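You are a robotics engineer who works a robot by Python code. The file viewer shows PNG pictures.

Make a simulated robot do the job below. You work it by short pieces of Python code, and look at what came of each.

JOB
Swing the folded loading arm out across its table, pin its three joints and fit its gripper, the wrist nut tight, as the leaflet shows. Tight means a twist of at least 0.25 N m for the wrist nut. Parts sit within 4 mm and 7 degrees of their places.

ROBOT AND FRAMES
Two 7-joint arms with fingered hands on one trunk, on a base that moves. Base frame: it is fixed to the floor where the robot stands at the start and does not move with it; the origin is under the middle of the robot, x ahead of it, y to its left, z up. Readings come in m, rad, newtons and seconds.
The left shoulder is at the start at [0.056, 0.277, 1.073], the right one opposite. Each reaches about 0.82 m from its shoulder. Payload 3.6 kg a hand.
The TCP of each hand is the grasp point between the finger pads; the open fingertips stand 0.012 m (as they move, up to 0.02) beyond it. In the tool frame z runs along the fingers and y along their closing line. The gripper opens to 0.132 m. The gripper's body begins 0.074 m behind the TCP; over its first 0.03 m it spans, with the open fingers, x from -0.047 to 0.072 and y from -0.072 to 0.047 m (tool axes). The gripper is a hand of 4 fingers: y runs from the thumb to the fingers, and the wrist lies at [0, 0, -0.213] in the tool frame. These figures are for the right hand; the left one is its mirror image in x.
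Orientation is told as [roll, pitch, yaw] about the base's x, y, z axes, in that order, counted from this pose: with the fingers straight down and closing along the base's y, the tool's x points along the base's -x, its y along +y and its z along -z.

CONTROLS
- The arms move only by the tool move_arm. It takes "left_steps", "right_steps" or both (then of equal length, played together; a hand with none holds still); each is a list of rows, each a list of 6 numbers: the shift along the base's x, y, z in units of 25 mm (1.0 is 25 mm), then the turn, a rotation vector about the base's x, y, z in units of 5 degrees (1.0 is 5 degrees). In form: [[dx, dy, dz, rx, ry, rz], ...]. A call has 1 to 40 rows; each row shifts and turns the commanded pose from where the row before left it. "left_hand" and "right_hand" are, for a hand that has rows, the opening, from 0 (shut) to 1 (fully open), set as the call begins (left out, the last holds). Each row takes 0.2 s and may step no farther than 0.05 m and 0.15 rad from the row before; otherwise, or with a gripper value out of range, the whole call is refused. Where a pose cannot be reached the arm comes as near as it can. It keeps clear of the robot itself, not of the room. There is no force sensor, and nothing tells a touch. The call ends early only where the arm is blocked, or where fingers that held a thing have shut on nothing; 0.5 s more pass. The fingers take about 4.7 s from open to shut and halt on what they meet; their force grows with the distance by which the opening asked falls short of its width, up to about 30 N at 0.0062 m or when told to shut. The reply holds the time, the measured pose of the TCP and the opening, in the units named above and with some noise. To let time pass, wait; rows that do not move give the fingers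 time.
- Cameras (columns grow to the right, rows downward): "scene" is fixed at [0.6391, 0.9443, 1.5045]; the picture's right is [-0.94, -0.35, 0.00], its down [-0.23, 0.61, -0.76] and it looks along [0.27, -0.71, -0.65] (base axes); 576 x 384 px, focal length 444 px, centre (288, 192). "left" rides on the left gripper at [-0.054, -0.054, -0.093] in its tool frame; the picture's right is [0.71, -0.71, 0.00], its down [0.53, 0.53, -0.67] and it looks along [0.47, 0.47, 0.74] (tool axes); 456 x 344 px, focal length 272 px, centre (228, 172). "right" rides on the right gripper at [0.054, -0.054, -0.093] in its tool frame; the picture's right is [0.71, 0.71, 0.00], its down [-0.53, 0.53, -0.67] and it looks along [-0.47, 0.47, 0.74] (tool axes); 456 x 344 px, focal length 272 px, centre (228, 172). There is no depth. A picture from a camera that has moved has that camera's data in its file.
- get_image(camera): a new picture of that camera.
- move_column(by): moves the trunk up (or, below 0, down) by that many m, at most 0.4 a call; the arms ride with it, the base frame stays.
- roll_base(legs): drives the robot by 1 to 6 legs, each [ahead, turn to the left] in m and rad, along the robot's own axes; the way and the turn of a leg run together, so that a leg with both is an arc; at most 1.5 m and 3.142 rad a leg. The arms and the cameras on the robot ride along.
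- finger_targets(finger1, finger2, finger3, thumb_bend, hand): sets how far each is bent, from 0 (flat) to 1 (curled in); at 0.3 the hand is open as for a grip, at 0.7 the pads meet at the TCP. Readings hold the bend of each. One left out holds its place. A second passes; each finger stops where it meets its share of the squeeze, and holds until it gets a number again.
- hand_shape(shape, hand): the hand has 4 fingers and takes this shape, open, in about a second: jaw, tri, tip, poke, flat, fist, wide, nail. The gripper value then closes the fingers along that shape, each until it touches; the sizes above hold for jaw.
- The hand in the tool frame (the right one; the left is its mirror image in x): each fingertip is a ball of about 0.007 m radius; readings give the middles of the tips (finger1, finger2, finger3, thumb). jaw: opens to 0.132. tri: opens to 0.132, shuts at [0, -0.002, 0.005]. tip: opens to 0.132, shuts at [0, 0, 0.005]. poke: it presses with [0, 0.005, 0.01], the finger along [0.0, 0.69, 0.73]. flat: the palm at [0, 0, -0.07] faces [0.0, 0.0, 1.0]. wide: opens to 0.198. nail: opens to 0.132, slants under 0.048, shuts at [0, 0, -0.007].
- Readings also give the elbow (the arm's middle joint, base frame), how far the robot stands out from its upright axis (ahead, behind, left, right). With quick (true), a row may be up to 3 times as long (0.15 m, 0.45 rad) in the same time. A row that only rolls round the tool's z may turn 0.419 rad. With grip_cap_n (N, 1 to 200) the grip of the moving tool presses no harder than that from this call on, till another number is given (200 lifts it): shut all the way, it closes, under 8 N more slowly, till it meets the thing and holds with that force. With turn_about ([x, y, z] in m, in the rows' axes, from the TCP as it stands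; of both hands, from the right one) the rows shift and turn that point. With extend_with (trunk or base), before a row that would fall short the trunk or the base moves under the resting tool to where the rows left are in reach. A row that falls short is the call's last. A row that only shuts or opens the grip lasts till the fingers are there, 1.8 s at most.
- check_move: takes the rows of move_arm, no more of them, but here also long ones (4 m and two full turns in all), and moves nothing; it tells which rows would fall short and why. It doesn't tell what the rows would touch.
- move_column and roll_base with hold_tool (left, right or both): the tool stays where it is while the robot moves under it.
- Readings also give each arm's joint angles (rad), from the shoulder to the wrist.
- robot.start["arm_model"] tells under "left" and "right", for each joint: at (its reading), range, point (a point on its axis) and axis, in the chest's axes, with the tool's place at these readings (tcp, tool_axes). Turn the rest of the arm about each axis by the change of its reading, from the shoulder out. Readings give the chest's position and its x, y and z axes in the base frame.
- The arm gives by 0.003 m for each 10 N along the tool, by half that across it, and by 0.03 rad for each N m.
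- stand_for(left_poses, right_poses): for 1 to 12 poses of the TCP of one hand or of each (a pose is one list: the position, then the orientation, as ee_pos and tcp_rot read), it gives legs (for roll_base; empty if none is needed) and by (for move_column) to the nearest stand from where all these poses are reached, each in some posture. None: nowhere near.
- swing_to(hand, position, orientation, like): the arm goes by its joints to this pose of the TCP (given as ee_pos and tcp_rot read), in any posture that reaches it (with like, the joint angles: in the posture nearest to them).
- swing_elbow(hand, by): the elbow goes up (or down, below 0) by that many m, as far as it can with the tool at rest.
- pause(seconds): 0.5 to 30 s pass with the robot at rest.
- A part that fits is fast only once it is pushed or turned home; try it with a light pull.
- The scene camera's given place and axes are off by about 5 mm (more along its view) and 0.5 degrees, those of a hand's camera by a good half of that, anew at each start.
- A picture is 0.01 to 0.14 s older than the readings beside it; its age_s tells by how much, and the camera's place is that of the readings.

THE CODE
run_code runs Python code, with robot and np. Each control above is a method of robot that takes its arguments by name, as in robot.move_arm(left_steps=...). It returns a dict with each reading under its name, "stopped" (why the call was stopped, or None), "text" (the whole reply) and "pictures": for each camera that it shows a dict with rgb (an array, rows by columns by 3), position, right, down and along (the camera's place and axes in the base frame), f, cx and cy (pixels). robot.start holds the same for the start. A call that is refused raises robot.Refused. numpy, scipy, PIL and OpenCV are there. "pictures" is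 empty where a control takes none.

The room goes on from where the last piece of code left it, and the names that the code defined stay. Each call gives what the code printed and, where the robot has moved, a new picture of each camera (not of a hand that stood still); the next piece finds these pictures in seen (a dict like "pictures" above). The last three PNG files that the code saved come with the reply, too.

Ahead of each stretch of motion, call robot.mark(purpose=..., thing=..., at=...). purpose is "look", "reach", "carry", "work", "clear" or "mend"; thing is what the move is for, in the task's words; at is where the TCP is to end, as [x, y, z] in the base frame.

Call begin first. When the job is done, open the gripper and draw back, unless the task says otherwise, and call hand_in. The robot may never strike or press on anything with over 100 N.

Request:
begin()

```text
The code runs in /workdir/runs/start0.
time: 0.0
left_ee_pos: [0.4996, 0.2445, 0.9781]
left_tcp_rot: [0.0, 0.001, 0.0]
left_gripper_width: 0.1319
left_shape: jaw
left_bend: [0.3, 0.3, 0.3, 0.3]
left_fingertips: [[-0.0732, -0.0001, 0.0054], [-0.0002, 0.073, 0.0046], [0.0728, 0.0002, 0.0049], [-0.0001, -0.0733, 0.0051]]
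left_joint angles: [1.464, 0.974, -0.892, 1.6, -1.508, 1.904, -0.621]
left_elbow: [0.3188, 0.4495, 1.0976]
right_ee_pos: [0.4775, -0.1885, 1.0408]
right_tcp_rot: [0.0, 0.001, 0.0]
right_gripper_width: 0.132
right_shape: jaw
right_bend: [0.3, 0.3, 0.3, 0.3]
right_fingertips: [[0.0721, 0.0001, 0.0044], [-0.0002, 0.0714, 0.005], [-0.0725, -0.0007, 0.0051], [-0.0004, -0.0736, 0.0047]]
right_joint angles: [1.613, 0.859, -0.855, 1.569, 1.714, -2.011, -0.466]
right_elbow: [0.3367, -0.4081, 1.1294]
trunk travel left (down, up): [-0.335, 0.341]
robot x, y, heading: [0.0023, 0.0026, -0.001]
stands out: [0.581, 0.251, 0.523, 0.482]
chest position: [0.0156, -0.0005, 1.0574]
chest axes: [[0.9974, 0.0, -0.0727], [0.0, 1.0, 0.0], [0.0727, 0.0, 0.9974]]
at 0 s; pictures: scene, right, left
```

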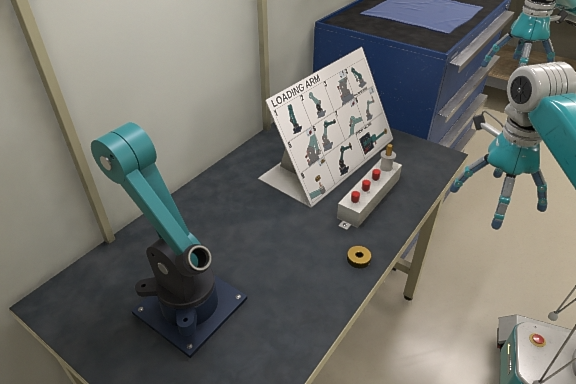

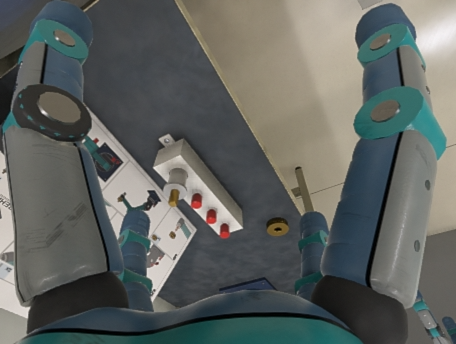

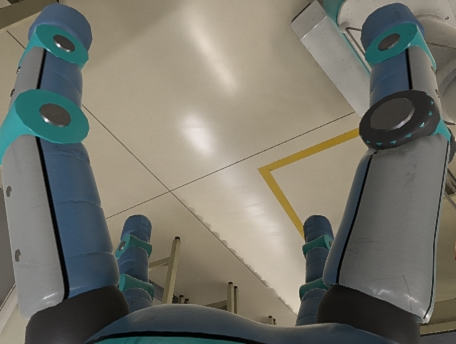

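```python
from PIL import Image
import cv2, json
print(robot.start.keys())
for k,v in robot.start['pictures'].items():
    print(k,{a:b for a,b in v.items() if a!='rgb'})
print(robot.start['arm_model'])
def save(rgb,name,box=None,s=3):
    im=Image.fromarray(np.asarray(rgb).astype(np.uint8))
    if box: im=im.crop(box)
    im=im.resize((int(im.width*s),int(im.height*s)),Image.LANCZOS)
    im.save(name)
sc=robot.start['pictures']['scene']
save(sc['rgb'],'a.png',(250,35,410,235),6)
save(sc['rgb'],'b.png',(70,110,270,370),4)
```

```text
dict_keys(['stopped', 'text', 'time', 'left_ee_pos', 'left_tcp_rot', 'left_gripper_width', 'left_shape', 'left_bend', 'left_fingertips', 'left_joint angles', 'left_elbow', 'right_ee_pos', 'right_tcp_rot', 'right_gripper_width', 'right_shape', 'right_bend', 'right_fingertips', 'right_joint angles', 'right_elbow', 'trunk travel left (down, up)', 'robot x, y, heading', 'stands out', 'chest position', 'chest axes', 'pictures', 'arm_model'])
scene {'position': array([0.6391, 0.9443, 1.5045]), 'right': array([-0.9353, -0.3538,  0.    ]), 'down': array([-0.2291,  0.6058, -0.7619]), 'along': array([ 0.2696, -0.7127, -0.6477]), 'f': 444.5, 'cx': 288.0, 'cy': 192.0, 'age_s': 0.098}
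right {'position': array([ 0.4255, -0.2435,  1.1325]), 'right': array([-7.075e-01,  7.067e-01,  6.000e-04]), 'down': array([0.526 , 0.5259, 0.6684]), 'along': array([ 0.472 ,  0.4732, -0.7439]), 'f': 272.4, 'cx': 228.0, 'cy': 172.0, 'age_s': 0.095}
left {'position': array([0.5547, 0.1907, 1.0711]), 'right': array([-0.7072, -0.707 ,  0.0023]), 'down': array([-0.5246,  0.527 ,  0.6686]), 'along': array([-0.4739,  0.4716, -0.7436]), 'f': 272.4, 'cx': 228.0, 'cy': 172.0, 'age_s': 0.119}
{'left': {'at': [1.46485, 0.97407, -0.89117, 1.60082, -1.50796, 1.90346, -0.62116], 'range': [[-1.15192, 2.96706], [-0.40143, 2.56563], [-2.56563, 2.56563], [0.03491, 2.51327], [-2.86234, 2.86234], [-2.00713, 2.00713], [-3.00197, 3.00197]], 'point': [[0.0187, 0.2146, 0.0014], [0.0387, 0.2773, 0.0186], [0.1114, 0.3354, 0.0286], [0.2971, 0.4491, 0.0626], [0.3686, 0.3957, 0.0997], [0.4715, 0.2452, 0.1713], [0.4755, 0.2452, 0.1165]], 'axis': [[0.0003, -0.9553, -0.2955], [0.1047, -0.2939, 0.9501], [-0.7768, -0.6207, -0.1064], [0.3088, -0.2283, -0.9233], [-0.5251, 0.7685, -0.3657], [0.8108, 0.5823, 0.0592], [-0.0728, -0.0001, 0.9974]], 'slides': [False, False, False, False, False, False, False], 'tcp': [0.487, 0.2452, -0.041], 'tool_axes': [[-0.9974, -0.0003, -0.0728], [-0.0004, 1.0, 0.0001], [0.0728, 0.0001, -0.9974]]}, 'right': {'at': [1.61303, 0.8587, -0.85504, 1.56818, 1.71339, -2.01079, -0.4653], 'range': [[-1.15192, 2.96706], [-0.40143, 2.56563], [-2.56563, 2.56563], [0.03491, 2.51327], [-2.86234, 2.86234], [-2.00713, 2.00713], [-3.00197, 3.00197]], 'point': [[0.0188, -0.2146, 0.0014], [0.0388, -0.2764, 0.0215], [0.1181, -0.3228, 0.0394], [0.3139, -0.4075, 0.0945], [0.373, -0.3475, 0.142], [0.4462, -0.1891, 0.2309], [0.4502, -0.1891, 0.1761]], 'axis': [[-0.0003, -0.9553, 0.2955], [0.0433, -0.2952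, -0.9544], [0.847, -0.4958, 0.1918], [-0.3803, -0.3131, 0.8702], [0.3736, 0.8088, 0.4542], [0.8915, -0.4483, 0.065], [0.0727, -0.0001, -0.9974]], 'slides': [False, False, False, False, False, False, False], 'tcp': [0.4616, -0.1891, 0.0186], 'tool_axes': [[-0.9974, -0.0004, -0.0727], [-0.0004, 1.0, -0.0001], [0.0727, -0.0001, -0.9974]]}}
at 0 s; pictures: a.png, b.png
```

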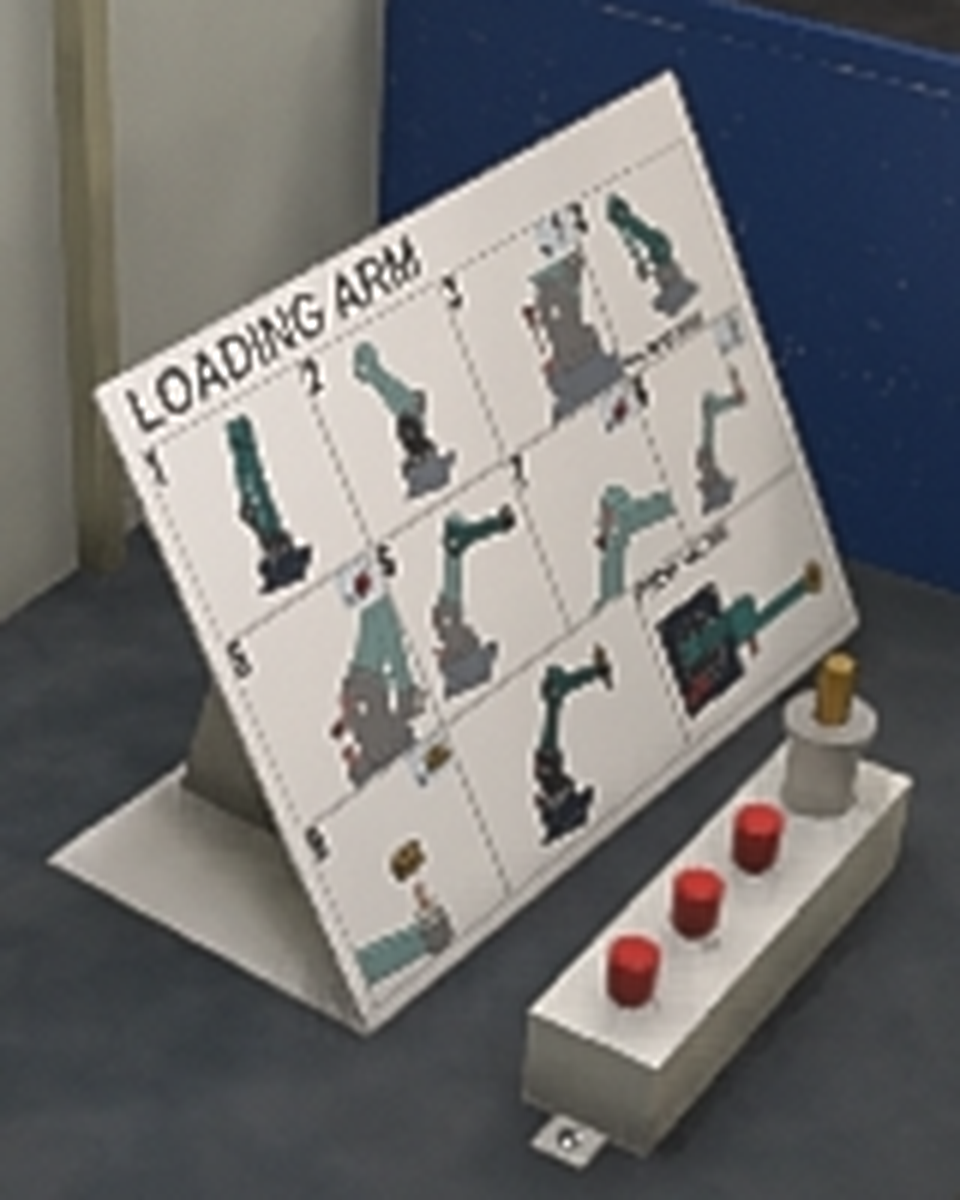

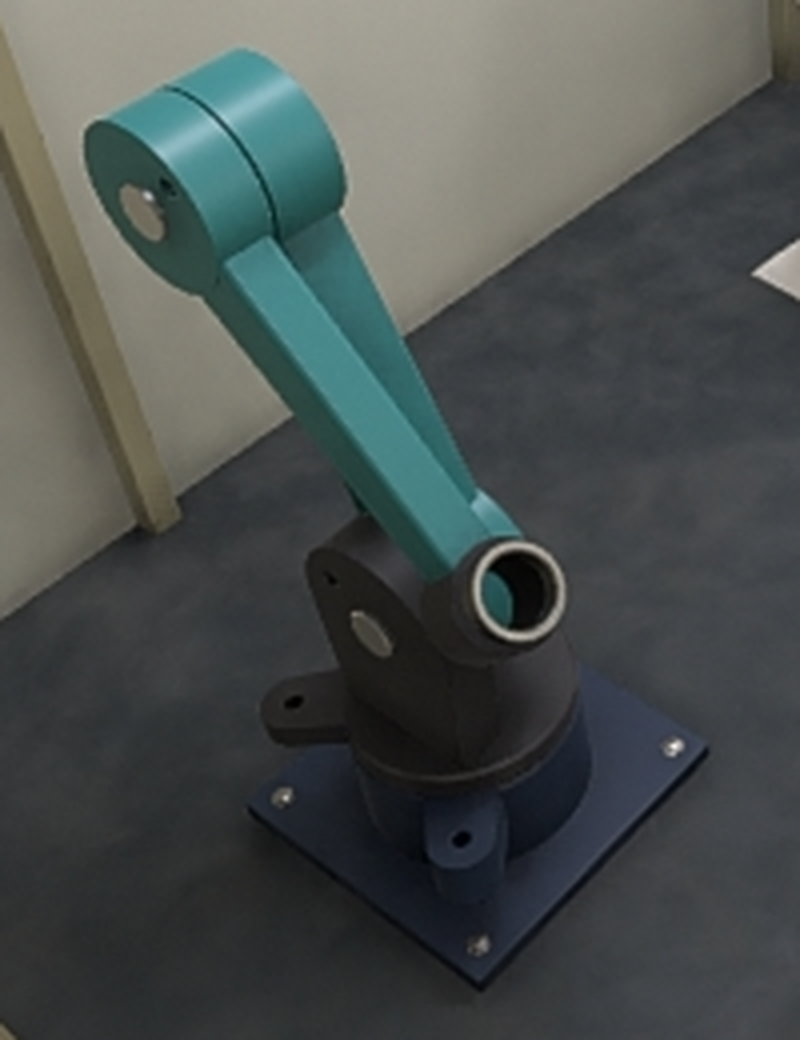

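```python
def grab(cam,n=8):
    acc=None
    for i in range(n):
        r=robot.get_image(camera=cam)
        p=r['pictures'][cam]
        a=p['rgb'].astype(float)
        acc=a if acc is None else acc+a
    p=dict(p); p['rgb']=acc/n
    return p
S0=grab('scene',12); R0=grab('right',12)
print(robot.get_image(camera='scene')['text'])
src=np.float32([[250+97/6,35+390/6],[250+668/6,35+70/6],[250+858/6,35+622/6],[250+372/6,35+1030/6]])-0.5
W,H=1200,950
M=cv2.getPerspectiveTransform(src,np.float32([[0,0],[W,0],[W,H],[0,H]]))
out=cv2.warpPerspective(S0['rgb'].astype(np.float32),M,(W,H),flags=cv2.INTER_LANCZOS4)
Image.fromarray(np.clip(out,0,255).astype(np.uint8)).save('a.png')
save(R0['rgb'],'b.png',(60,100,320,300),5)
save(S0['rgb'],'c.png',None,2.5)
```

```text
taken
at 0 s; pictures: a.png, b.png, c.png
```

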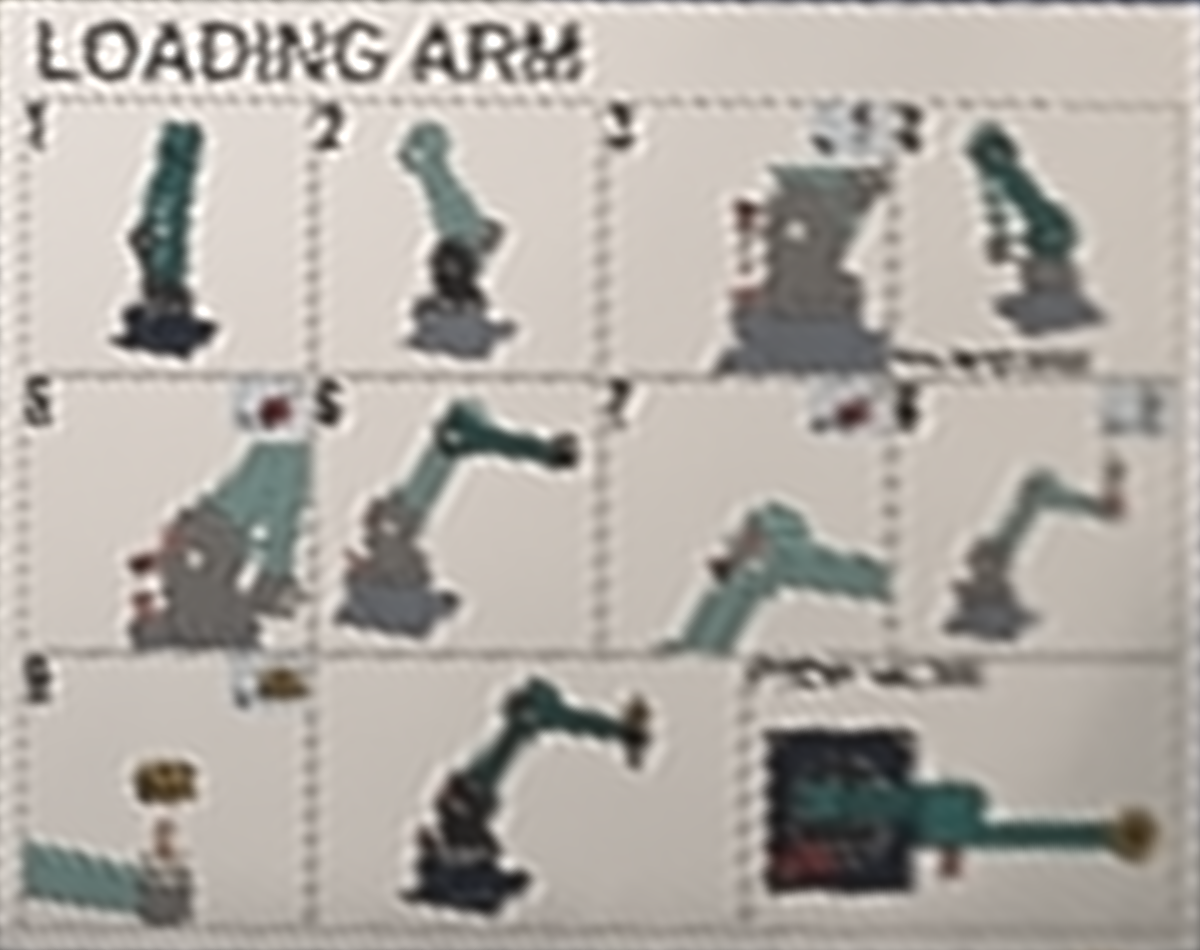

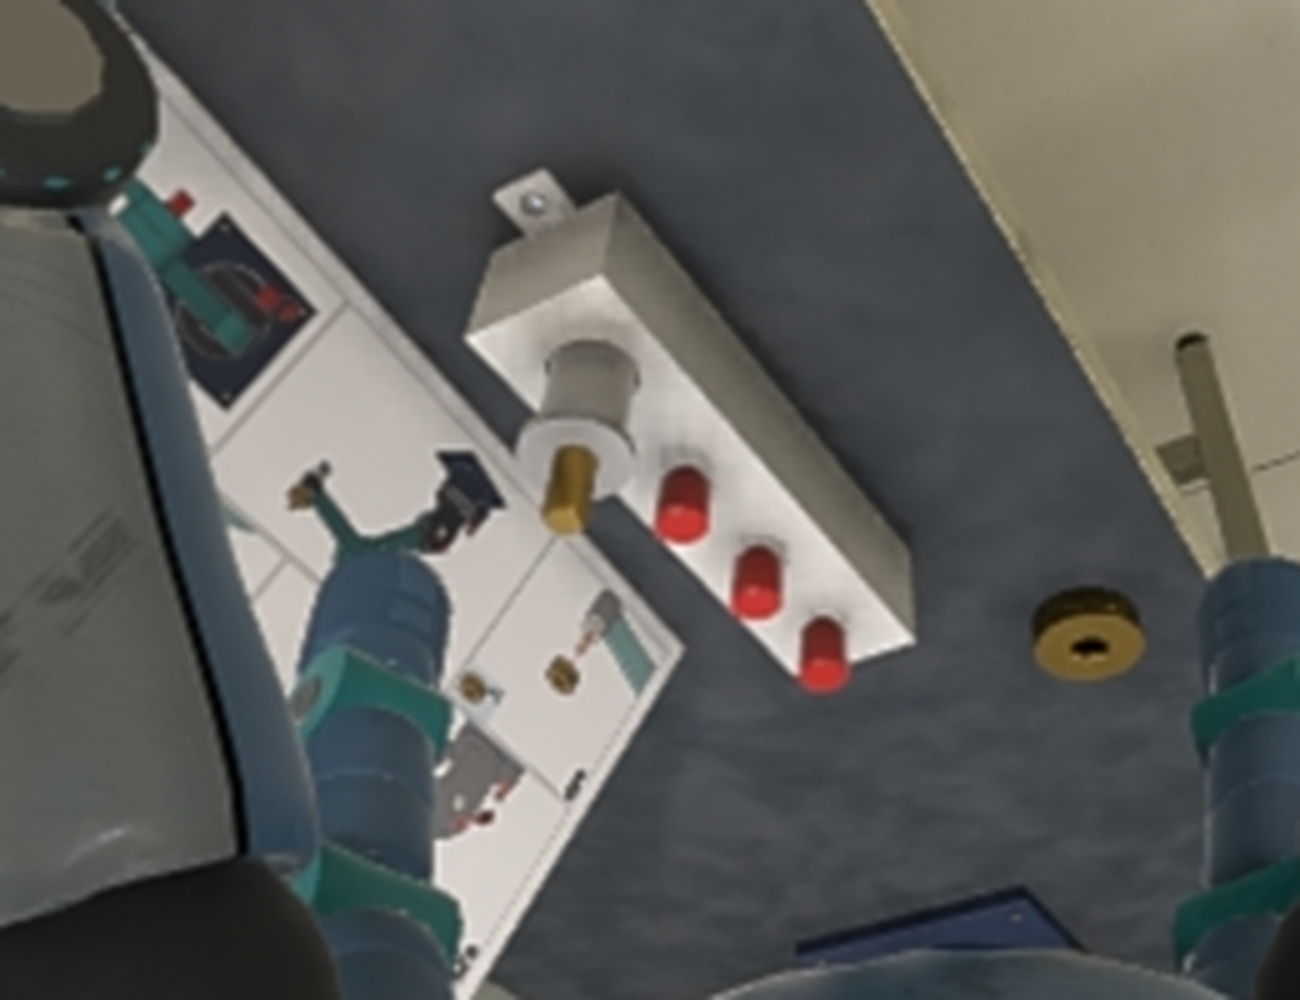

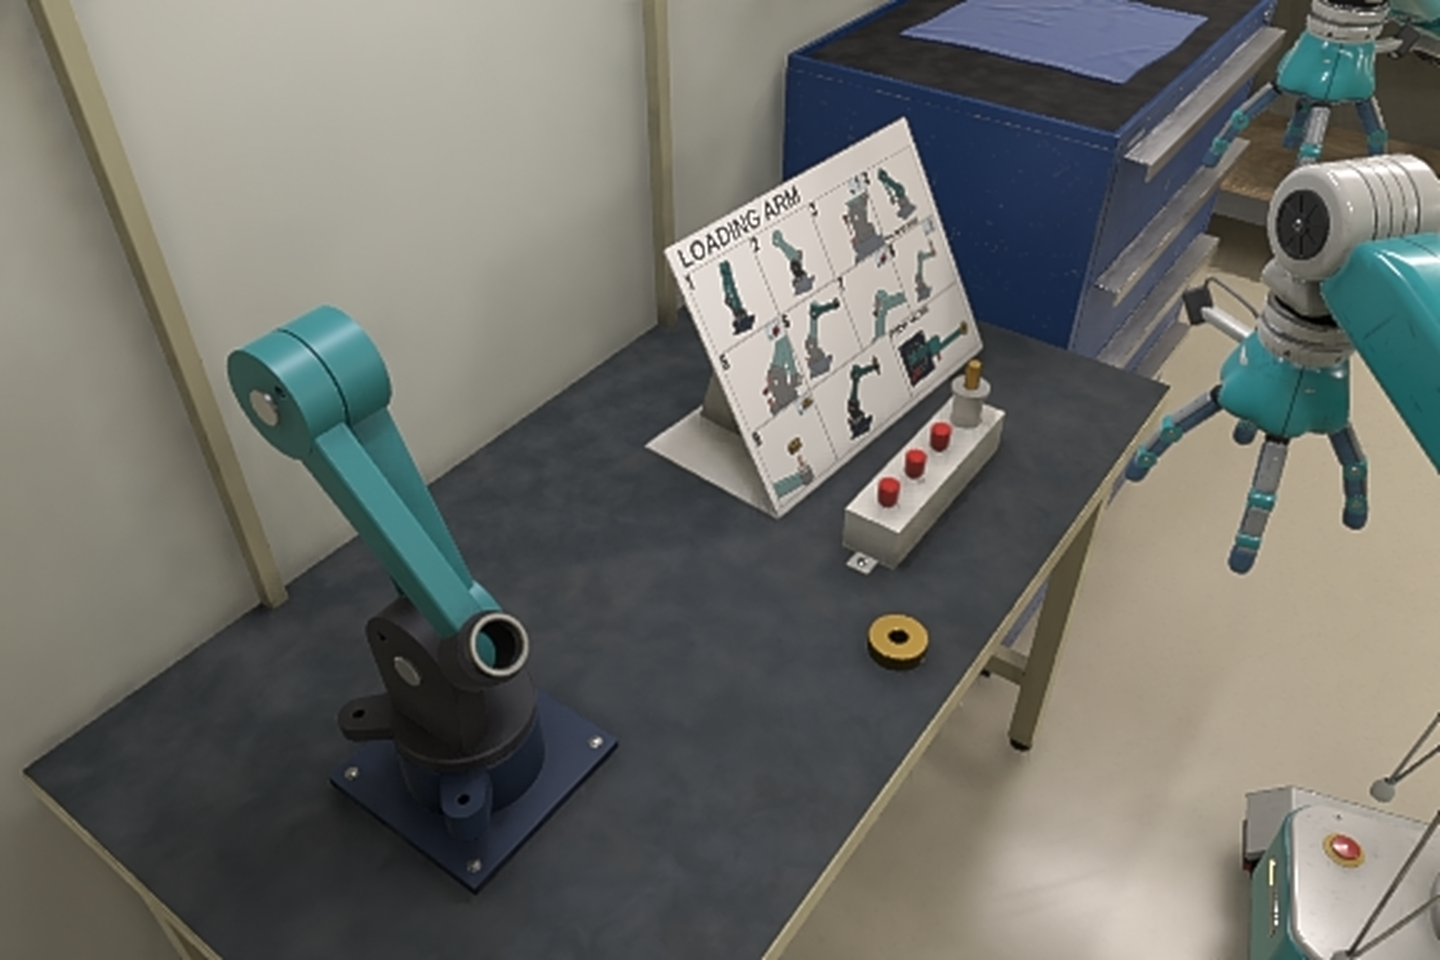

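```python
np.set_printoptions(precision=4,suppress=True)
def ray(p,u,v):
    d=np.array(p['along'])+np.array(p['right'])*(u-p['cx'])/p['f']+np.array(p['down'])*(v-p['cy'])/p['f']
    return np.array(p['position']),d/np.linalg.norm(d)
def tri(*obs):
    A=np.zeros((3,3));b=np.zeros(3);rs=[]
    for p,u,v in obs:
        o,d=ray(p,u,v);P=np.eye(3)-np.outer(d,d);A+=P;b+=P@o;rs.append((o,P))
    x=np.linalg.solve(A,b)
    return x,[round(float(np.linalg.norm(P@(x-o))),4) for o,P in rs]
def onz(p,u,v,z):
    o,d=ray(p,u,v);return o+d*(z-o[2])/d[2]
def proj(p,X):
    X=np.asarray(X)-p['position'];z=X@p['along']
    return np.stack([p['cx']+p['f']*(X@p['right'])/z,p['cy']+p['f']*(X@p['down'])/z],-1)
sA=lambda x,y:(S0,250+x/6,35+y/6); sC=lambda x,y:(S0,x/2.5,y/2.5); rB=lambda x,y:(R0,60+x/5,100+y/5); sB=lambda x,y:(S0,70+x/4,110+y/4)
for n,a,b in [('nut',sC(898,635),rB(1090,647)),('pin1',sA(634,953),rB(824,673)),('pin2',sA(700,885),rB(757,601)),('pin3',sA(760,820),rB(682,524)),('stud',sA(841,663),rB(565,519)),
 ('rackc1',sA(658,1066),rB(914,641)),('rackc2',sA(912,779),rB(603,275)),('rackb1',sA(648,1156),rB(910,550)),('leaf',sA(372,1030),rB(683,648)),('basebolt',sB(673,746),rB(1016,916))]:
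    print(n,*tri(a,b))
```

```text
nut [0.7301 0.2372 0.7264] [0.0004, 0.0004]
pin1 [0.7786 0.1005 0.7858] [0.0, 0.0]
pin2 [0.7631 0.0467 0.7854] [0.0001, 0.0001]
pin3 [ 0.7484 -0.0061  0.786 ] [0.0004, 0.0004]
stud [ 0.7309 -0.0674  0.8333] [0.0012, 0.0012]
rackc1 [0.7573 0.1367 0.7609] [0.0005, 0.0005]
rackc2 [ 0.6923 -0.0937  0.7614] [0.001, 0.001]
rackb1 [0.7563 0.136  0.7089] [0.0006, 0.0006]
leaf [0.8881 0.1067 0.7129] [0.0002, 0.0002]
basebolt [0.9452 0.4392 0.7193] [0.0018, 0.0018]
at 0 s; pictures: none, as the robot has not moved
```

```python
ZT=0.71
for n,a,z in [('tabFL',sC(24,770),ZT),('tabNR',sC(1169,386),ZT),('tabN',sC(762,958),ZT),('tabL',sC(220,958),ZT),('tabF',sC(660,325),ZT),
 ('bolt1',sB(673,746),0.721),('bolt2',sB(479,944),0.721),('bolt3',sB(283,797),0.721),
 ('pl1',sB(709,742),0.719),('pl2',sB(481,983),0.719),('pl3',sB(247,805),0.719),('leafL',sA(372,1030),0.713),('leafR',sA(858,622),0.713),('leafback',sA(50,860),0.712)]:
    print(n,onz(*a,z))
for z in [0.75,0.76,0.77,0.78,0.79]:
    print(z,onz(*sB(461,838),z),onz(*sB(293,702),z+0.012))
save(S0['rgb']**0.6*255**0.4,'a.png',(125,225,255,365),8)
save(S0['rgb'],'b.png',(80,115,220,275),7)
```

```text
tabFL [1.3858 0.6318 0.71  ]
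tabNR [ 0.518  -0.2911  0.71  ]
tabN [0.7496 0.5652 0.71  ]
tabL [1.1212 0.7057 0.71  ]
tabF [ 1.1557 -0.1975  0.71  ]
bolt1 [0.9427 0.4414 0.721 ]
bolt2 [0.9803 0.5794 0.721 ]
bolt3 [1.1182 0.5421 0.721 ]
pl1 [0.9266 0.431  0.719 ]
pl2 [0.9698 0.5959 0.719 ]
pl3 [1.134  0.5518 0.719 ]
leafL [0.8879 0.107  0.713 ]
leafR [ 0.7475 -0.2921  0.713 ]
leafback [1.0695 0.0459 0.712 ]
0.75 [1.005  0.5461 0.75  ] [1.1225 0.5123 0.762 ]
0.76 [1.0001 0.5514 0.76  ] [1.116  0.5181 0.772 ]
0.77 [0.9953 0.5567 0.77  ] [1.1094 0.524  0.782 ]
0.78 [0.9904 0.562  0.78  ] [1.1029 0.5298 0.792 ]
0.79 [0.9856 0.5672 0.79  ] [1.0964 0.5356 0.802 ]
at 0 s; pictures: a.png, b.png
```

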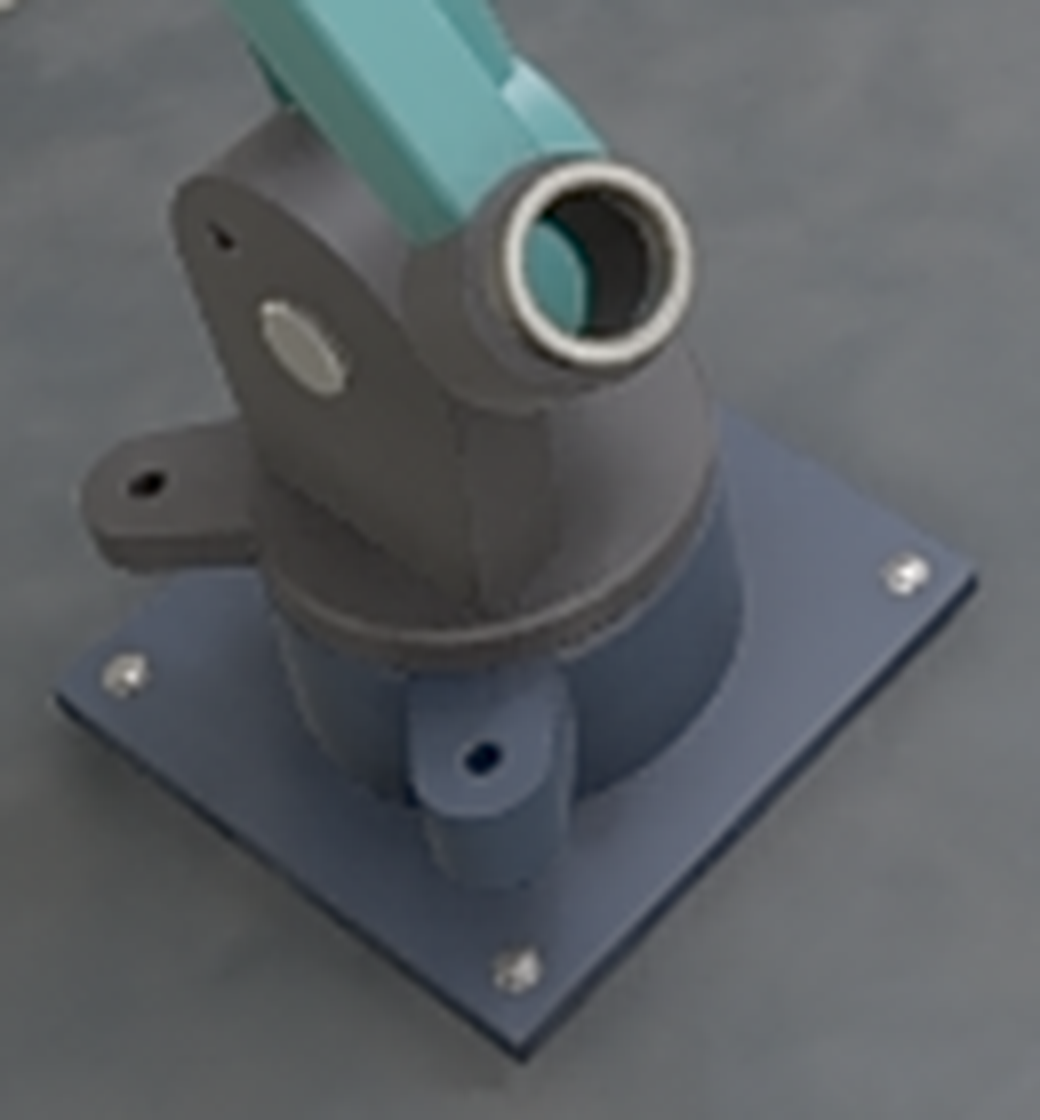

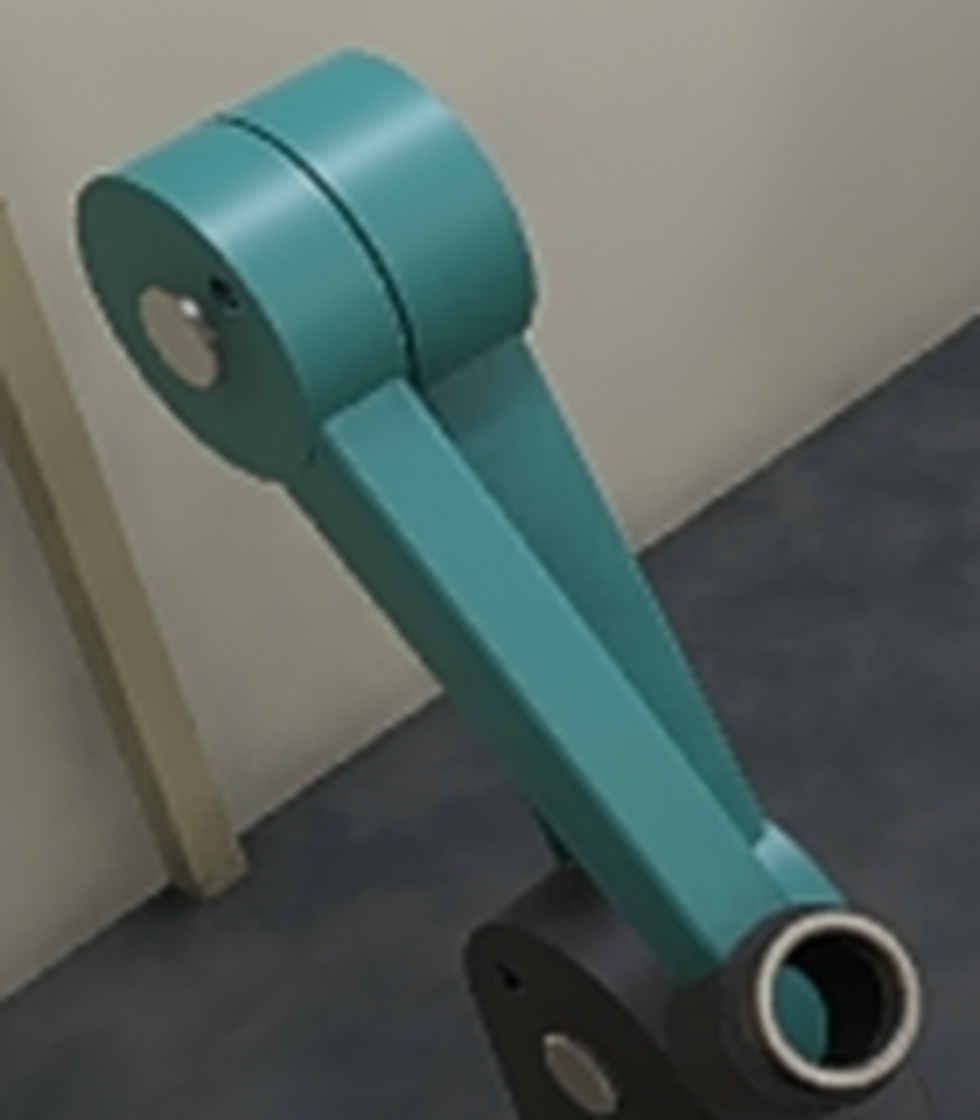

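```python
C0=np.array([1.0304,0.4917,0])
def onplane(p,u,v,P0,n):
    o,d=ray(p,u,v);return o+d*((P0-o)@n)/(d@n)
for z in [0.765,0.77,0.775,0.78]:
    a=onz(S0,125+483/8,225+758/8,z)-C0
    print(z,np.hypot(*a[:2]),np.degrees(np.arctan2(a[1],a[0])))
for z in [0.78,0.785,0.79,0.795,0.80]:
    a=onz(S0,125+147/8,225+484/8,z)-C0
    print(z,np.hypot(*a[:2]),np.degrees(np.arctan2(a[1],a[0])))
for th in [160,165]:
    t=np.radians(th);f=np.array([np.cos(t),np.sin(t),0]);n=np.array([np.sin(t),-np.cos(t),0])
    X=onplane(S0,162.9,268.5,C0,f)-C0
    d=X@n
    print(th,'shoulder',d,X[2])
    for nm,(u,v),dd in [('shole',(152.75,254.4),d-0.002),('elb',(105.4,163.3),d),('ehole',(112.1,156.9),d-0.002),('ring',(199.75,257.9),d-0.015)]:
        X=onplane(S0,u,v,C0+n*dd,n)
        print(nm,(X-C0)@f,X[2],X)
save(robot.start['pictures']['scene']['rgb'],'a.png',(430,0,576,384),3)
```

```text
0.765 0.0709744007603803 117.87921458092976
0.77 0.07444220766191822 118.57783422502453
0.775 0.07792009618837374 119.21417714215076
0.78 0.08140677421794133 119.79607726686285
0.78 0.0859078333935896 21.161006887908872
0.785 0.08401413370788638 23.813320328901845
0.79 0.08230852314651753 26.58170654543217
0.795 0.08080291330146051 29.460203169402792
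0.8 0.07950866687987039 32.44015448841494
160 shoulder 0.037940547543583385 0.8663570461035797
shole -0.028277966696144886 0.8826401537992149 [1.0693 0.5158 0.8826]
elb -0.09844976509308047 1.0598007159479261 [1.1359 0.4937 1.0598]
ehole -0.07000099085564779 1.085272876938094 [1.1085 0.5015 1.0853]
ring 0.10387606927451841 0.9601143046283118 [0.9406 0.5488 0.9601]
165 shoulder 0.03977395764337451 0.8705908083514154
shole -0.023587010096526966 0.8917549527238608 [1.063  0.5221 0.8918]
elb -0.08084659357511588 1.0751103116805625 [1.1188 0.5092 1.0751]
ehole -0.05789567836496409 1.096323359466937 [1.0961 0.5132 1.0963]
ring 0.09224566438527347 0.9473413042498066 [0.9477 0.5395 0.9473]
at 0 s; pictures: a.png
```

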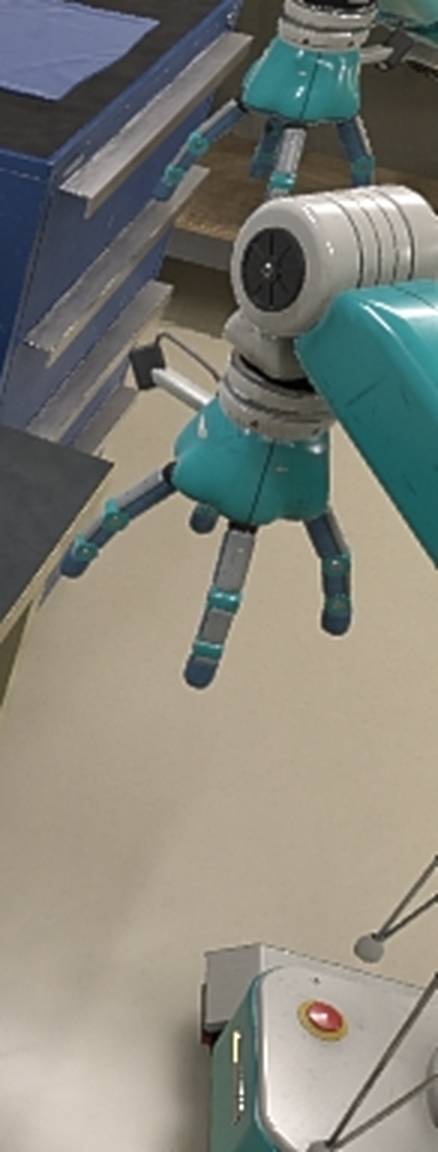

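```python
from scipy.spatial.transform import Rotation as Rot, Slerp
from scipy.optimize import least_squares
AM=robot.start['arm_model']
def rv(v): return Rot.from_rotvec(v).as_matrix()
def Rz(d): return rv([0,0,np.radians(d)])
RD=np.diag([-1.,1,-1])
def rpy2R(r): return Rot.from_euler('xyz',r).as_matrix()@RD
def R2rpy(R): return Rot.from_matrix(R@RD).as_euler('xyz')
def rod(a,t):
    K=np.array([[0,-a[2],a[1]],[a[2],0,-a[0]],[-a[1],a[0],0]]);return np.eye(3)+np.sin(t)*K+(1-np.cos(t))*K@K
AMn={h:dict(at=np.array(m['at']),pt=np.array(m['point']),ax=np.array(m['axis'])/np.linalg.norm(m['axis'],axis=1)[:,None],tcp=np.array(m['tcp']),R=np.array(m['tool_axes']).T,rng=np.array(m['range'])) for h,m in AM.items()}
def fk(h,q,ch):
    m=AMn[h];R=np.eye(3);t=np.zeros(3);pts=[]
    for i in range(7):
        pts.append(R@m['pt'][i]+t)
        Ri=rod(m['ax'][i],q[i]-m['at'][i]);ti=m['pt'][i]-Ri@m['pt'][i]
        t=R@ti+t;R=R@Ri
    cp,cR=ch
    return cp+cR@(R@m['tcp']+t),cR@R@m['R'],np.array(pts)@cR.T+cp
def chest(r): return np.array(r['chest position']),np.array(r['chest axes']).T
st=robot.start
for h in ['left','right']:
    p,R,pts=fk(h,st[h+'_joint angles'],chest(st));print(p,R2rpy(R),st[h+'_ee_pos']);print(pts)
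def ik(h,p,R,ch,q0,w=0.01,mar=0.03):
    m=AMn[h];lo,hi=m['rng'][:,0]+mar,m['rng'][:,1]-mar
    q0=np.clip(q0,lo+1e-4,hi-1e-4)
    def f(q):
        a,B,_=fk(h,q,ch);return np.r_[(a-p)*10,Rot.from_matrix(B@R.T).as_rotvec()*2,w*(q-q0)]
    s=least_squares(f,q0,bounds=(lo,hi),max_nfev=60);return s.x,np.linalg.norm(s.fun[:6])
U=np.array([np.cos(np.radians(-15)),np.sin(np.radians(-15)),0]);Wv=np.array([-U[1],U[0],0]);Z=np.array([0,0,1.])
def T(u,w,z): return U*u+Wv*w+Z*z
def Ti(p): p=np.asarray(p);return np.stack([p@U,p@Wv,p@Z],-1)
for z in [0.05,0.15,0.25]:
    print(onz(S0,498,318,z),onz(S0,501,384,z),onz(S0,517,322,z))
print('leg',Ti(onz(S0,408,298,0)))
print('cab',Ti(onz(S0,446,55,0.9)),Ti(onz(S0,316,22,0.9)))
```

```text
[0.4983 0.2451 0.9805] [0.001  0.0017 0.0015] [0.4996, 0.2445, 0.9781]
[[0.0344 0.2141 1.0574]
 [0.0555 0.2768 1.0731]
 [0.1288 0.3349 1.0778]
 [0.3165 0.4486 1.098 ]
 [0.3906 0.3953 1.1297]
 [0.4987 0.2449 1.1933]
 [0.4986 0.2449 1.1384]]
[ 0.4771 -0.1896  1.0424] [-0.0003  0.0003  0.0018] [0.4775, -0.1885, 1.0408]
[[ 0.0345 -0.2151  1.0574]
 [ 0.0559 -0.2769  1.076 ]
 [ 0.1362 -0.3233  1.0881]
 [ 0.3355 -0.4081  1.1289]
 [ 0.3979 -0.348   1.1719]
 [ 0.4772 -0.1896  1.2553]
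 [ 0.4772 -0.1896  1.2003]]
[ 0.2396 -0.2482  0.05  ] [0.2258 0.0203 0.05  ] [ 0.1725 -0.255   0.05  ]
[ 0.2671 -0.1663  0.15  ] [0.2542 0.0838 0.15  ] [ 0.2046 -0.1726  0.15  ]
[ 0.2945 -0.0843  0.25  ] [0.2826 0.1473 0.25  ] [ 0.2367 -0.0901  0.25  ]
leg [ 0.6188 -0.1031  0.    ]
cab [ 0.7724 -0.3694  0.9   ] [ 1.2862 -0.3756  0.9   ]
at 0 s; pictures: none, as the robot has not moved
```

```python
def Rtool(az,tilt,roll=0):
    # az: deg from table u; tilt: fingers forward from straight down; roll about tool z
    return Rz(az-15)@rv([0,-np.radians(tilt),0])@RD@Rz(roll)
def chest_at(u,w,hd,by):
    R=Rz(hd);return T(u,w,0)+R@np.array([0.0156,0,1.0574+by]),R@chest(st)[1]
def ik_axis(h,p,zd,ch,q0):
    m=AMn[h];lo,hi=m['rng'][:,0]+0.08,m['rng'][:,1]-0.08;lo[3]=0.4
    q0=np.clip(q0,lo+1e-3,hi-1e-3)
    def f(q):
        a,B,_=fk(h,q,ch);return np.r_[(a-p)*10,(B[:,2]-zd)*2,0.003*(q-q0)]
    s=least_squares(f,q0,bounds=(lo,hi),max_nfev=50);return s.x,np.linalg.norm(s.fun[:6])
PR={'a':(T(.726,.2986,.778),Rtool(0,40)),'b':(T(.811,.799,.80),Rtool(35,40)),'c':(T(.725,.188,.778),Rtool(0,0)),'d':(T(.82,.77,.89),Rtool(0,90)),'d0':(T(.74,.77,.89),Rtool(0,90)),'e':(T(.82,.63,1.09),Rtool(0,90)),'e0':(T(.74,.63,1.09),Rtool(0,90)),
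'f':(T(.725,.124,.82),Rtool(0,0)),'f2':(T(.845,.41,1.22),Rtool(0,0)),'g':(T(.644,.418,.72),Rtool(0,0)),'g2':(T(.845,.41,1.12),Rtool(0,0))}
for stn in [(.27,.58,-15,.0),(.27,.58,-15,.15),(.27,.65,-15,.15),(.28,.6,0,.1),(.28,.6,0,.2),(.28,.68,0,.2),(.28,.66,-5,.18)]:
    ch=chest_at(*stn);o=[]
    for k,(p,R) in PR.items():
        q,e=ik_axis('right',p,R[:,2],ch,np.array(st['right_joint angles']));o.append(f"{k}:{e:.2f}/{q[3]:.1f}/{q[1]:.1f}")
    print(stn,' '.join(o))
```

```text
(0.27, 0.58, -15, 0.0) a:0.00/2.3/1.2 b:0.00/0.9/-0.1 c:0.00/1.8/1.3 d:0.04/0.9/-0.3 d0:0.01/1.1/-0.3 e:0.00/1.7/0.3 e0:0.00/2.0/0.3 f:0.00/1.7/1.4 f2:0.26/0.4/0.5 g:0.00/2.0/0.8 g2:0.00/0.7/0.6
(0.27, 0.58, -15, 0.15) a:0.00/2.0/1.0 b:0.19/0.5/-0.3 c:0.00/1.5/1.1 d:0.42/0.7/-0.3 d0:0.33/0.9/-0.3 e:0.00/1.6/0.2 e0:0.00/1.8/0.1 f:0.00/1.5/1.2 f2:0.00/0.9/0.6 g:0.00/1.7/0.6 g2:0.00/1.1/0.7
(0.27, 0.65, -15, 0.15) a:0.00/1.9/1.2 b:0.00/0.8/-0.1 c:0.00/1.4/1.1 d:0.01/0.6/-0.3 d0:0.00/1.0/-0.3 e:0.00/1.9/0.4 e0:0.00/2.1/0.3 f:0.00/1.3/1.2 f2:0.00/1.0/0.8 g:0.00/1.7/0.8 g2:0.00/1.2/0.8
(0.28, 0.6, 0, 0.1) a:0.00/2.3/1.5 b:0.00/1.3/0.2 c:0.00/1.9/1.6 d:0.00/1.1/-0.1 d0:0.00/1.2/-0.1 e:0.00/2.1/0.5 e0:0.00/2.2/0.2 f:0.00/1.8/1.8 f2:0.00/1.3/1.2 g:0.00/2.1/1.1 g2:0.00/1.5/1.2
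(0.28, 0.6, 0, 0.2) a:0.00/2.0/1.2 b:0.00/0.9/0.0 c:0.00/1.6/1.4 d:0.04/0.4/-0.3 d0:0.00/0.7/-0.3 e:0.00/1.9/0.5 e0:0.00/2.1/0.3 f:0.00/1.6/1.6 f2:0.00/1.5/1.2 g:0.00/1.8/0.9 g2:0.00/1.7/1.2
(0.28, 0.68, 0, 0.2) a:0.00/1.9/1.4 b:0.00/1.3/0.3 c:0.00/1.5/1.5 d:0.00/1.0/0.0 d0:0.00/1.2/0.0 e:0.00/2.1/0.7 e0:0.00/2.3/0.5 f:0.00/1.4/1.6 f2:0.00/1.6/1.4 g:0.00/1.8/1.1 g2:0.00/1.7/1.4
(0.28, 0.66, -5, 0.18) a:0.00/2.0/1.3 b:0.00/1.1/0.2 c:0.00/1.5/1.4 d:0.00/0.9/-0.1 d0:0.00/1.1/-0.1 e:0.00/2.0/0.6 e0:0.00/2.2/0.4 f:0.00/1.5/1.5 f2:0.00/1.4/1.2 g:0.00/1.8/1.0 g2:0.00/1.5/1.2
at 0 s; pictures: none, as the robot has not moved
```

```python
def simlegs(legs,x=0,y=0,h=0):
    for d,a in legs:
        for i in range(100):
            h+=a/200;x+=d/100*np.cos(h);y+=d/100*np.sin(h);h+=a/200
    return np.array([x,y,h])
goal=T(.262,.64,0)
s=least_squares(lambda v:simlegs([[.1,v[0]],[v[1],0],[.1,-v[0]]])[:2]-goal[:2],[1,.5])
legs=[[.1,float(s.x[0])],[float(s.x[1]),0.],[.1,-float(s.x[0])]];print(goal,legs)
robot.mark(purpose='reach',thing='loading arm',at=[float(goal[0]+.4775),float(goal[1]-.1885),1.19])
r=robot.move_column(by=0.15);print(r['text'])
R1=grab('right',6)
r=robot.roll_base(legs=legs);print(r['text'])
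last=r
save(R1['rgb'],'a.png',None,2.5)
```

```text
[0.4187 0.5504 0.    ] [[0.1, 1.0603864330379], [0.5202186249955589, 0.0], [0.1, -1.0603864330379]]
time: 2.5
left_ee_pos: [0.5002, 0.2452, 1.1277]
left_tcp_rot: [0.0, 0.002, 0.0]
left_gripper_width: 0.1319
left_shape: jaw
left_bend: [0.3, 0.3, 0.3, 0.3]
left_fingertips: [[-0.0732, -0.0001, 0.0054], [-0.0002, 0.073, 0.0046], [0.0728, 0.0002, 0.0049], [-0.0001, -0.0733, 0.0051]]
left_joint angles: [1.454, 0.949, -0.956, 1.536, -1.497, 1.871, -0.663]
left_elbow: [0.3047, 0.4435, 1.2573]
right_ee_pos: [0.4787, -0.1888, 1.1908]
right_tcp_rot: [0.0, 0.003, 0.0]
right_gripper_width: 0.132
right_shape: jaw
right_bend: [0.3, 0.3, 0.3, 0.3]
right_fingertips: [[0.0721, 0.0001, 0.0044], [-0.0002, 0.0714, 0.005], [-0.0725, -0.0007, 0.0051], [-0.0004, -0.0736, 0.0047]]
right_joint angles: [1.569, 0.82, -0.869, 1.503, 1.689, -2.009, -0.513]
right_elbow: [0.3253, -0.4016, 1.2774]
trunk travel left (down, up): [-0.485, 0.191]
robot x, y, heading: [0.0023, 0.0026, -0.001]
stands out: [0.581, 0.251, 0.516, 0.476]
chest position: [0.005, 0.0005, 1.2055]
chest axes: [[0.9999, 0.0, -0.0146], [0.0, 1.0, 0.0], [0.0146, 0.0, 0.9999]]
time: 11.0
left_ee_pos: [0.9312, 0.7967, 1.1297]
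left_tcp_rot: [0.0, 0.002, -0.03]
left_gripper_width: 0.1319
left_shape: jaw
left_bend: [0.3, 0.3, 0.3, 0.3]
left_fingertips: [[-0.0732, -0.0001, 0.0054], [-0.0002, 0.073, 0.0046], [0.0728, 0.0002, 0.0049], [-0.0001, -0.0733, 0.0051]]
left_joint angles: [1.457, 0.946, -0.956, 1.532, -1.497, 1.873, -0.663]
left_elbow: [0.7412, 0.9983, 1.2564]
right_ee_pos: [0.8964, 0.362, 1.1902]
right_tcp_rot: [0.0, 0.002, -0.029]
right_gripper_width: 0.132
right_shape: jaw
right_bend: [0.3, 0.3, 0.3, 0.3]
right_fingertips: [[0.0721, 0.0001, 0.0044], [-0.0002, 0.0714, 0.005], [-0.0725, -0.0007, 0.0051], [-0.0004, -0.0736, 0.0047]]
right_joint angles: [1.569, 0.822, -0.867, 1.504, 1.689, -2.011, -0.513]
right_elbow: [0.7347, 0.1555, 1.2807]
trunk travel left (down, up): [-0.483, 0.193]
robot x, y, heading: [0.42, 0.566, -0.032]
stands out: [0.581, 0.261, 0.515, 0.477]
chest position: [0.428, 0.5666, 1.2051]
chest axes: [[0.9995, -0.0297, -0.0147], [0.0297, 0.9996, 0.0], [0.0147, -0.0004, 0.9999]]
at 11 s; pictures: scene, right, left, a.png
```

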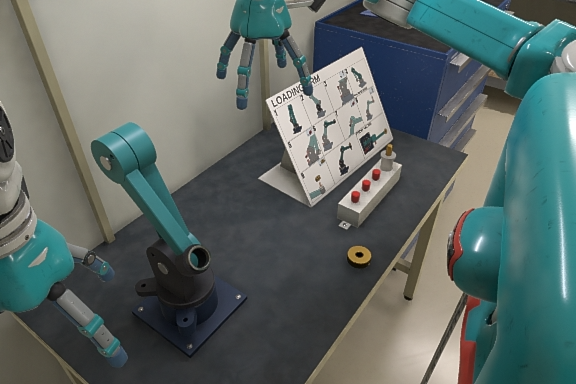

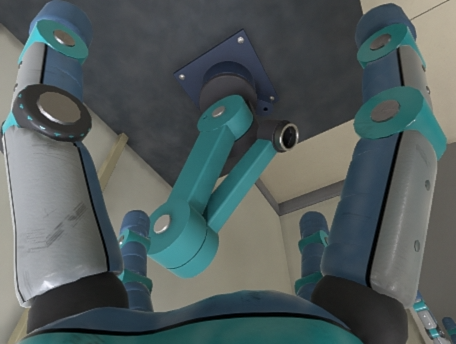

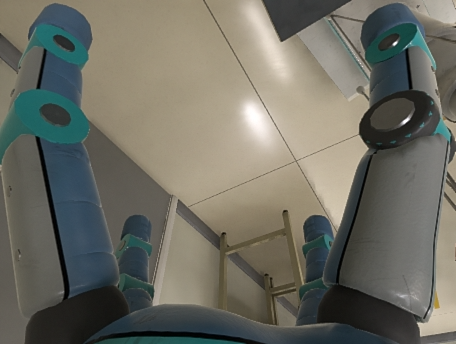

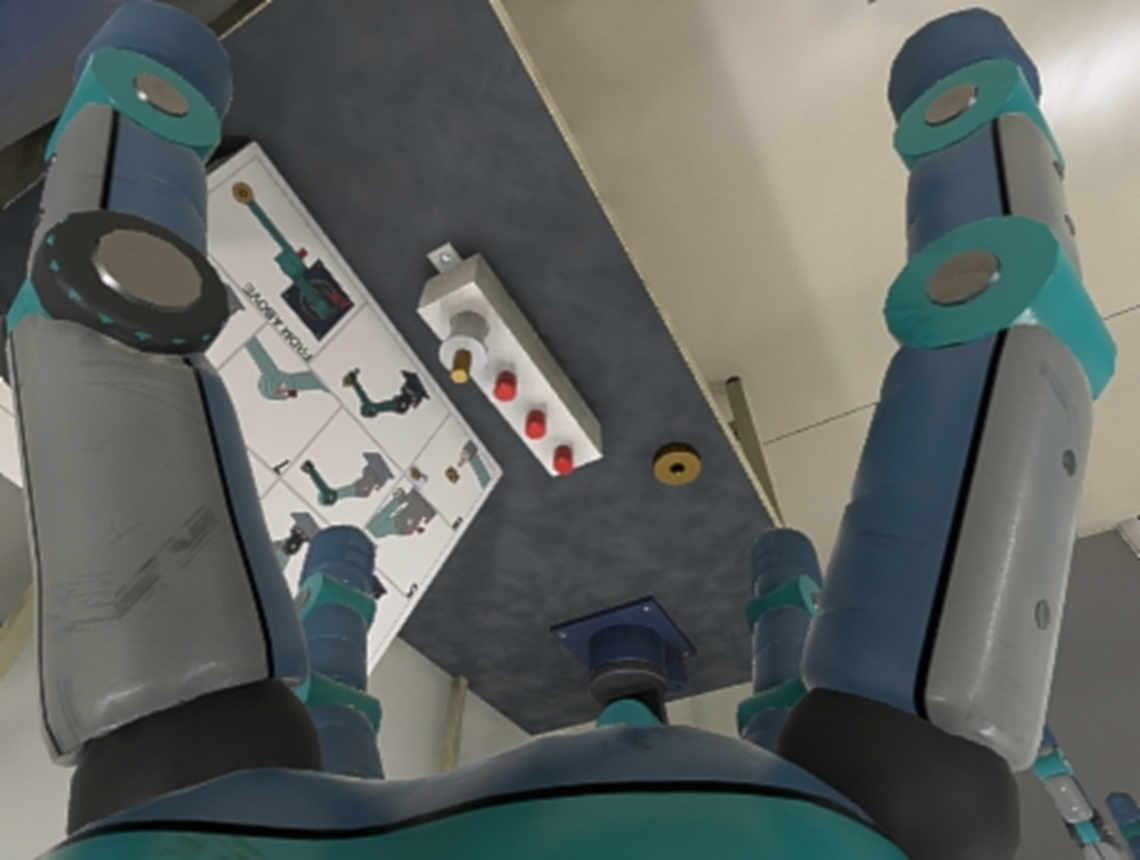

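```python
def grab(cam,n=8):
    ps=[robot.get_image(camera=cam)['pictures'][cam] for i in range(n)]
    p=dict(ps[0])
    for k in ['rgb','position','right','down','along']: p[k]=np.mean([np.asarray(q[k],float) for q in ps],0)
    p['sd']=np.std([q['position'] for q in ps],0)
    return p
R2=grab('right',10);S1=grab('scene',8)
print(R2['sd'],R2['position'],R2['along'])
print(robot.get_image(camera='right').keys())
def gam(p,g=0.65): return (np.asarray(p['rgb'],float)/255)**g*255
save(gam(R2),'a.png',(140,20,310,290),5)
for nm,rr,pp in [('0',st,R0),('2',last,R2)]:
    R=rpy2R(rr['right_tcp_rot']);print(R.T@(pp['position']-rr['right_ee_pos']),R.T@pp['along'])
    print(fk('right',rr['right_joint angles'],chest(rr))[0],rr['right_ee_pos'])
    print(fk('left',rr['left_joint angles'],chest(rr))[0],rr['left_ee_pos'])
```

```text
[0. 0. 0.] [0.8408 0.3098 1.2815] [ 0.4853  0.4573 -0.7452]
dict_keys(['stopped', 'text', 'taken', 'pictures'])
[ 0.0521 -0.055  -0.0916] [-0.4727  0.4732  0.7434]
[ 0.4771 -0.1896  1.0424] [0.4775, -0.1885, 1.0408]
[0.4983 0.2451 0.9805] [0.4996, 0.2445, 0.9781]
[ 0.0542 -0.0538 -0.0912] [-0.4733  0.4712  0.7443]
[0.8957 0.3627 1.1918] [0.8964, 0.362, 1.1902]
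[0.9299 0.7961 1.1313] [0.9312, 0.7967, 1.1297]
at 11 s; pictures: a.png
```

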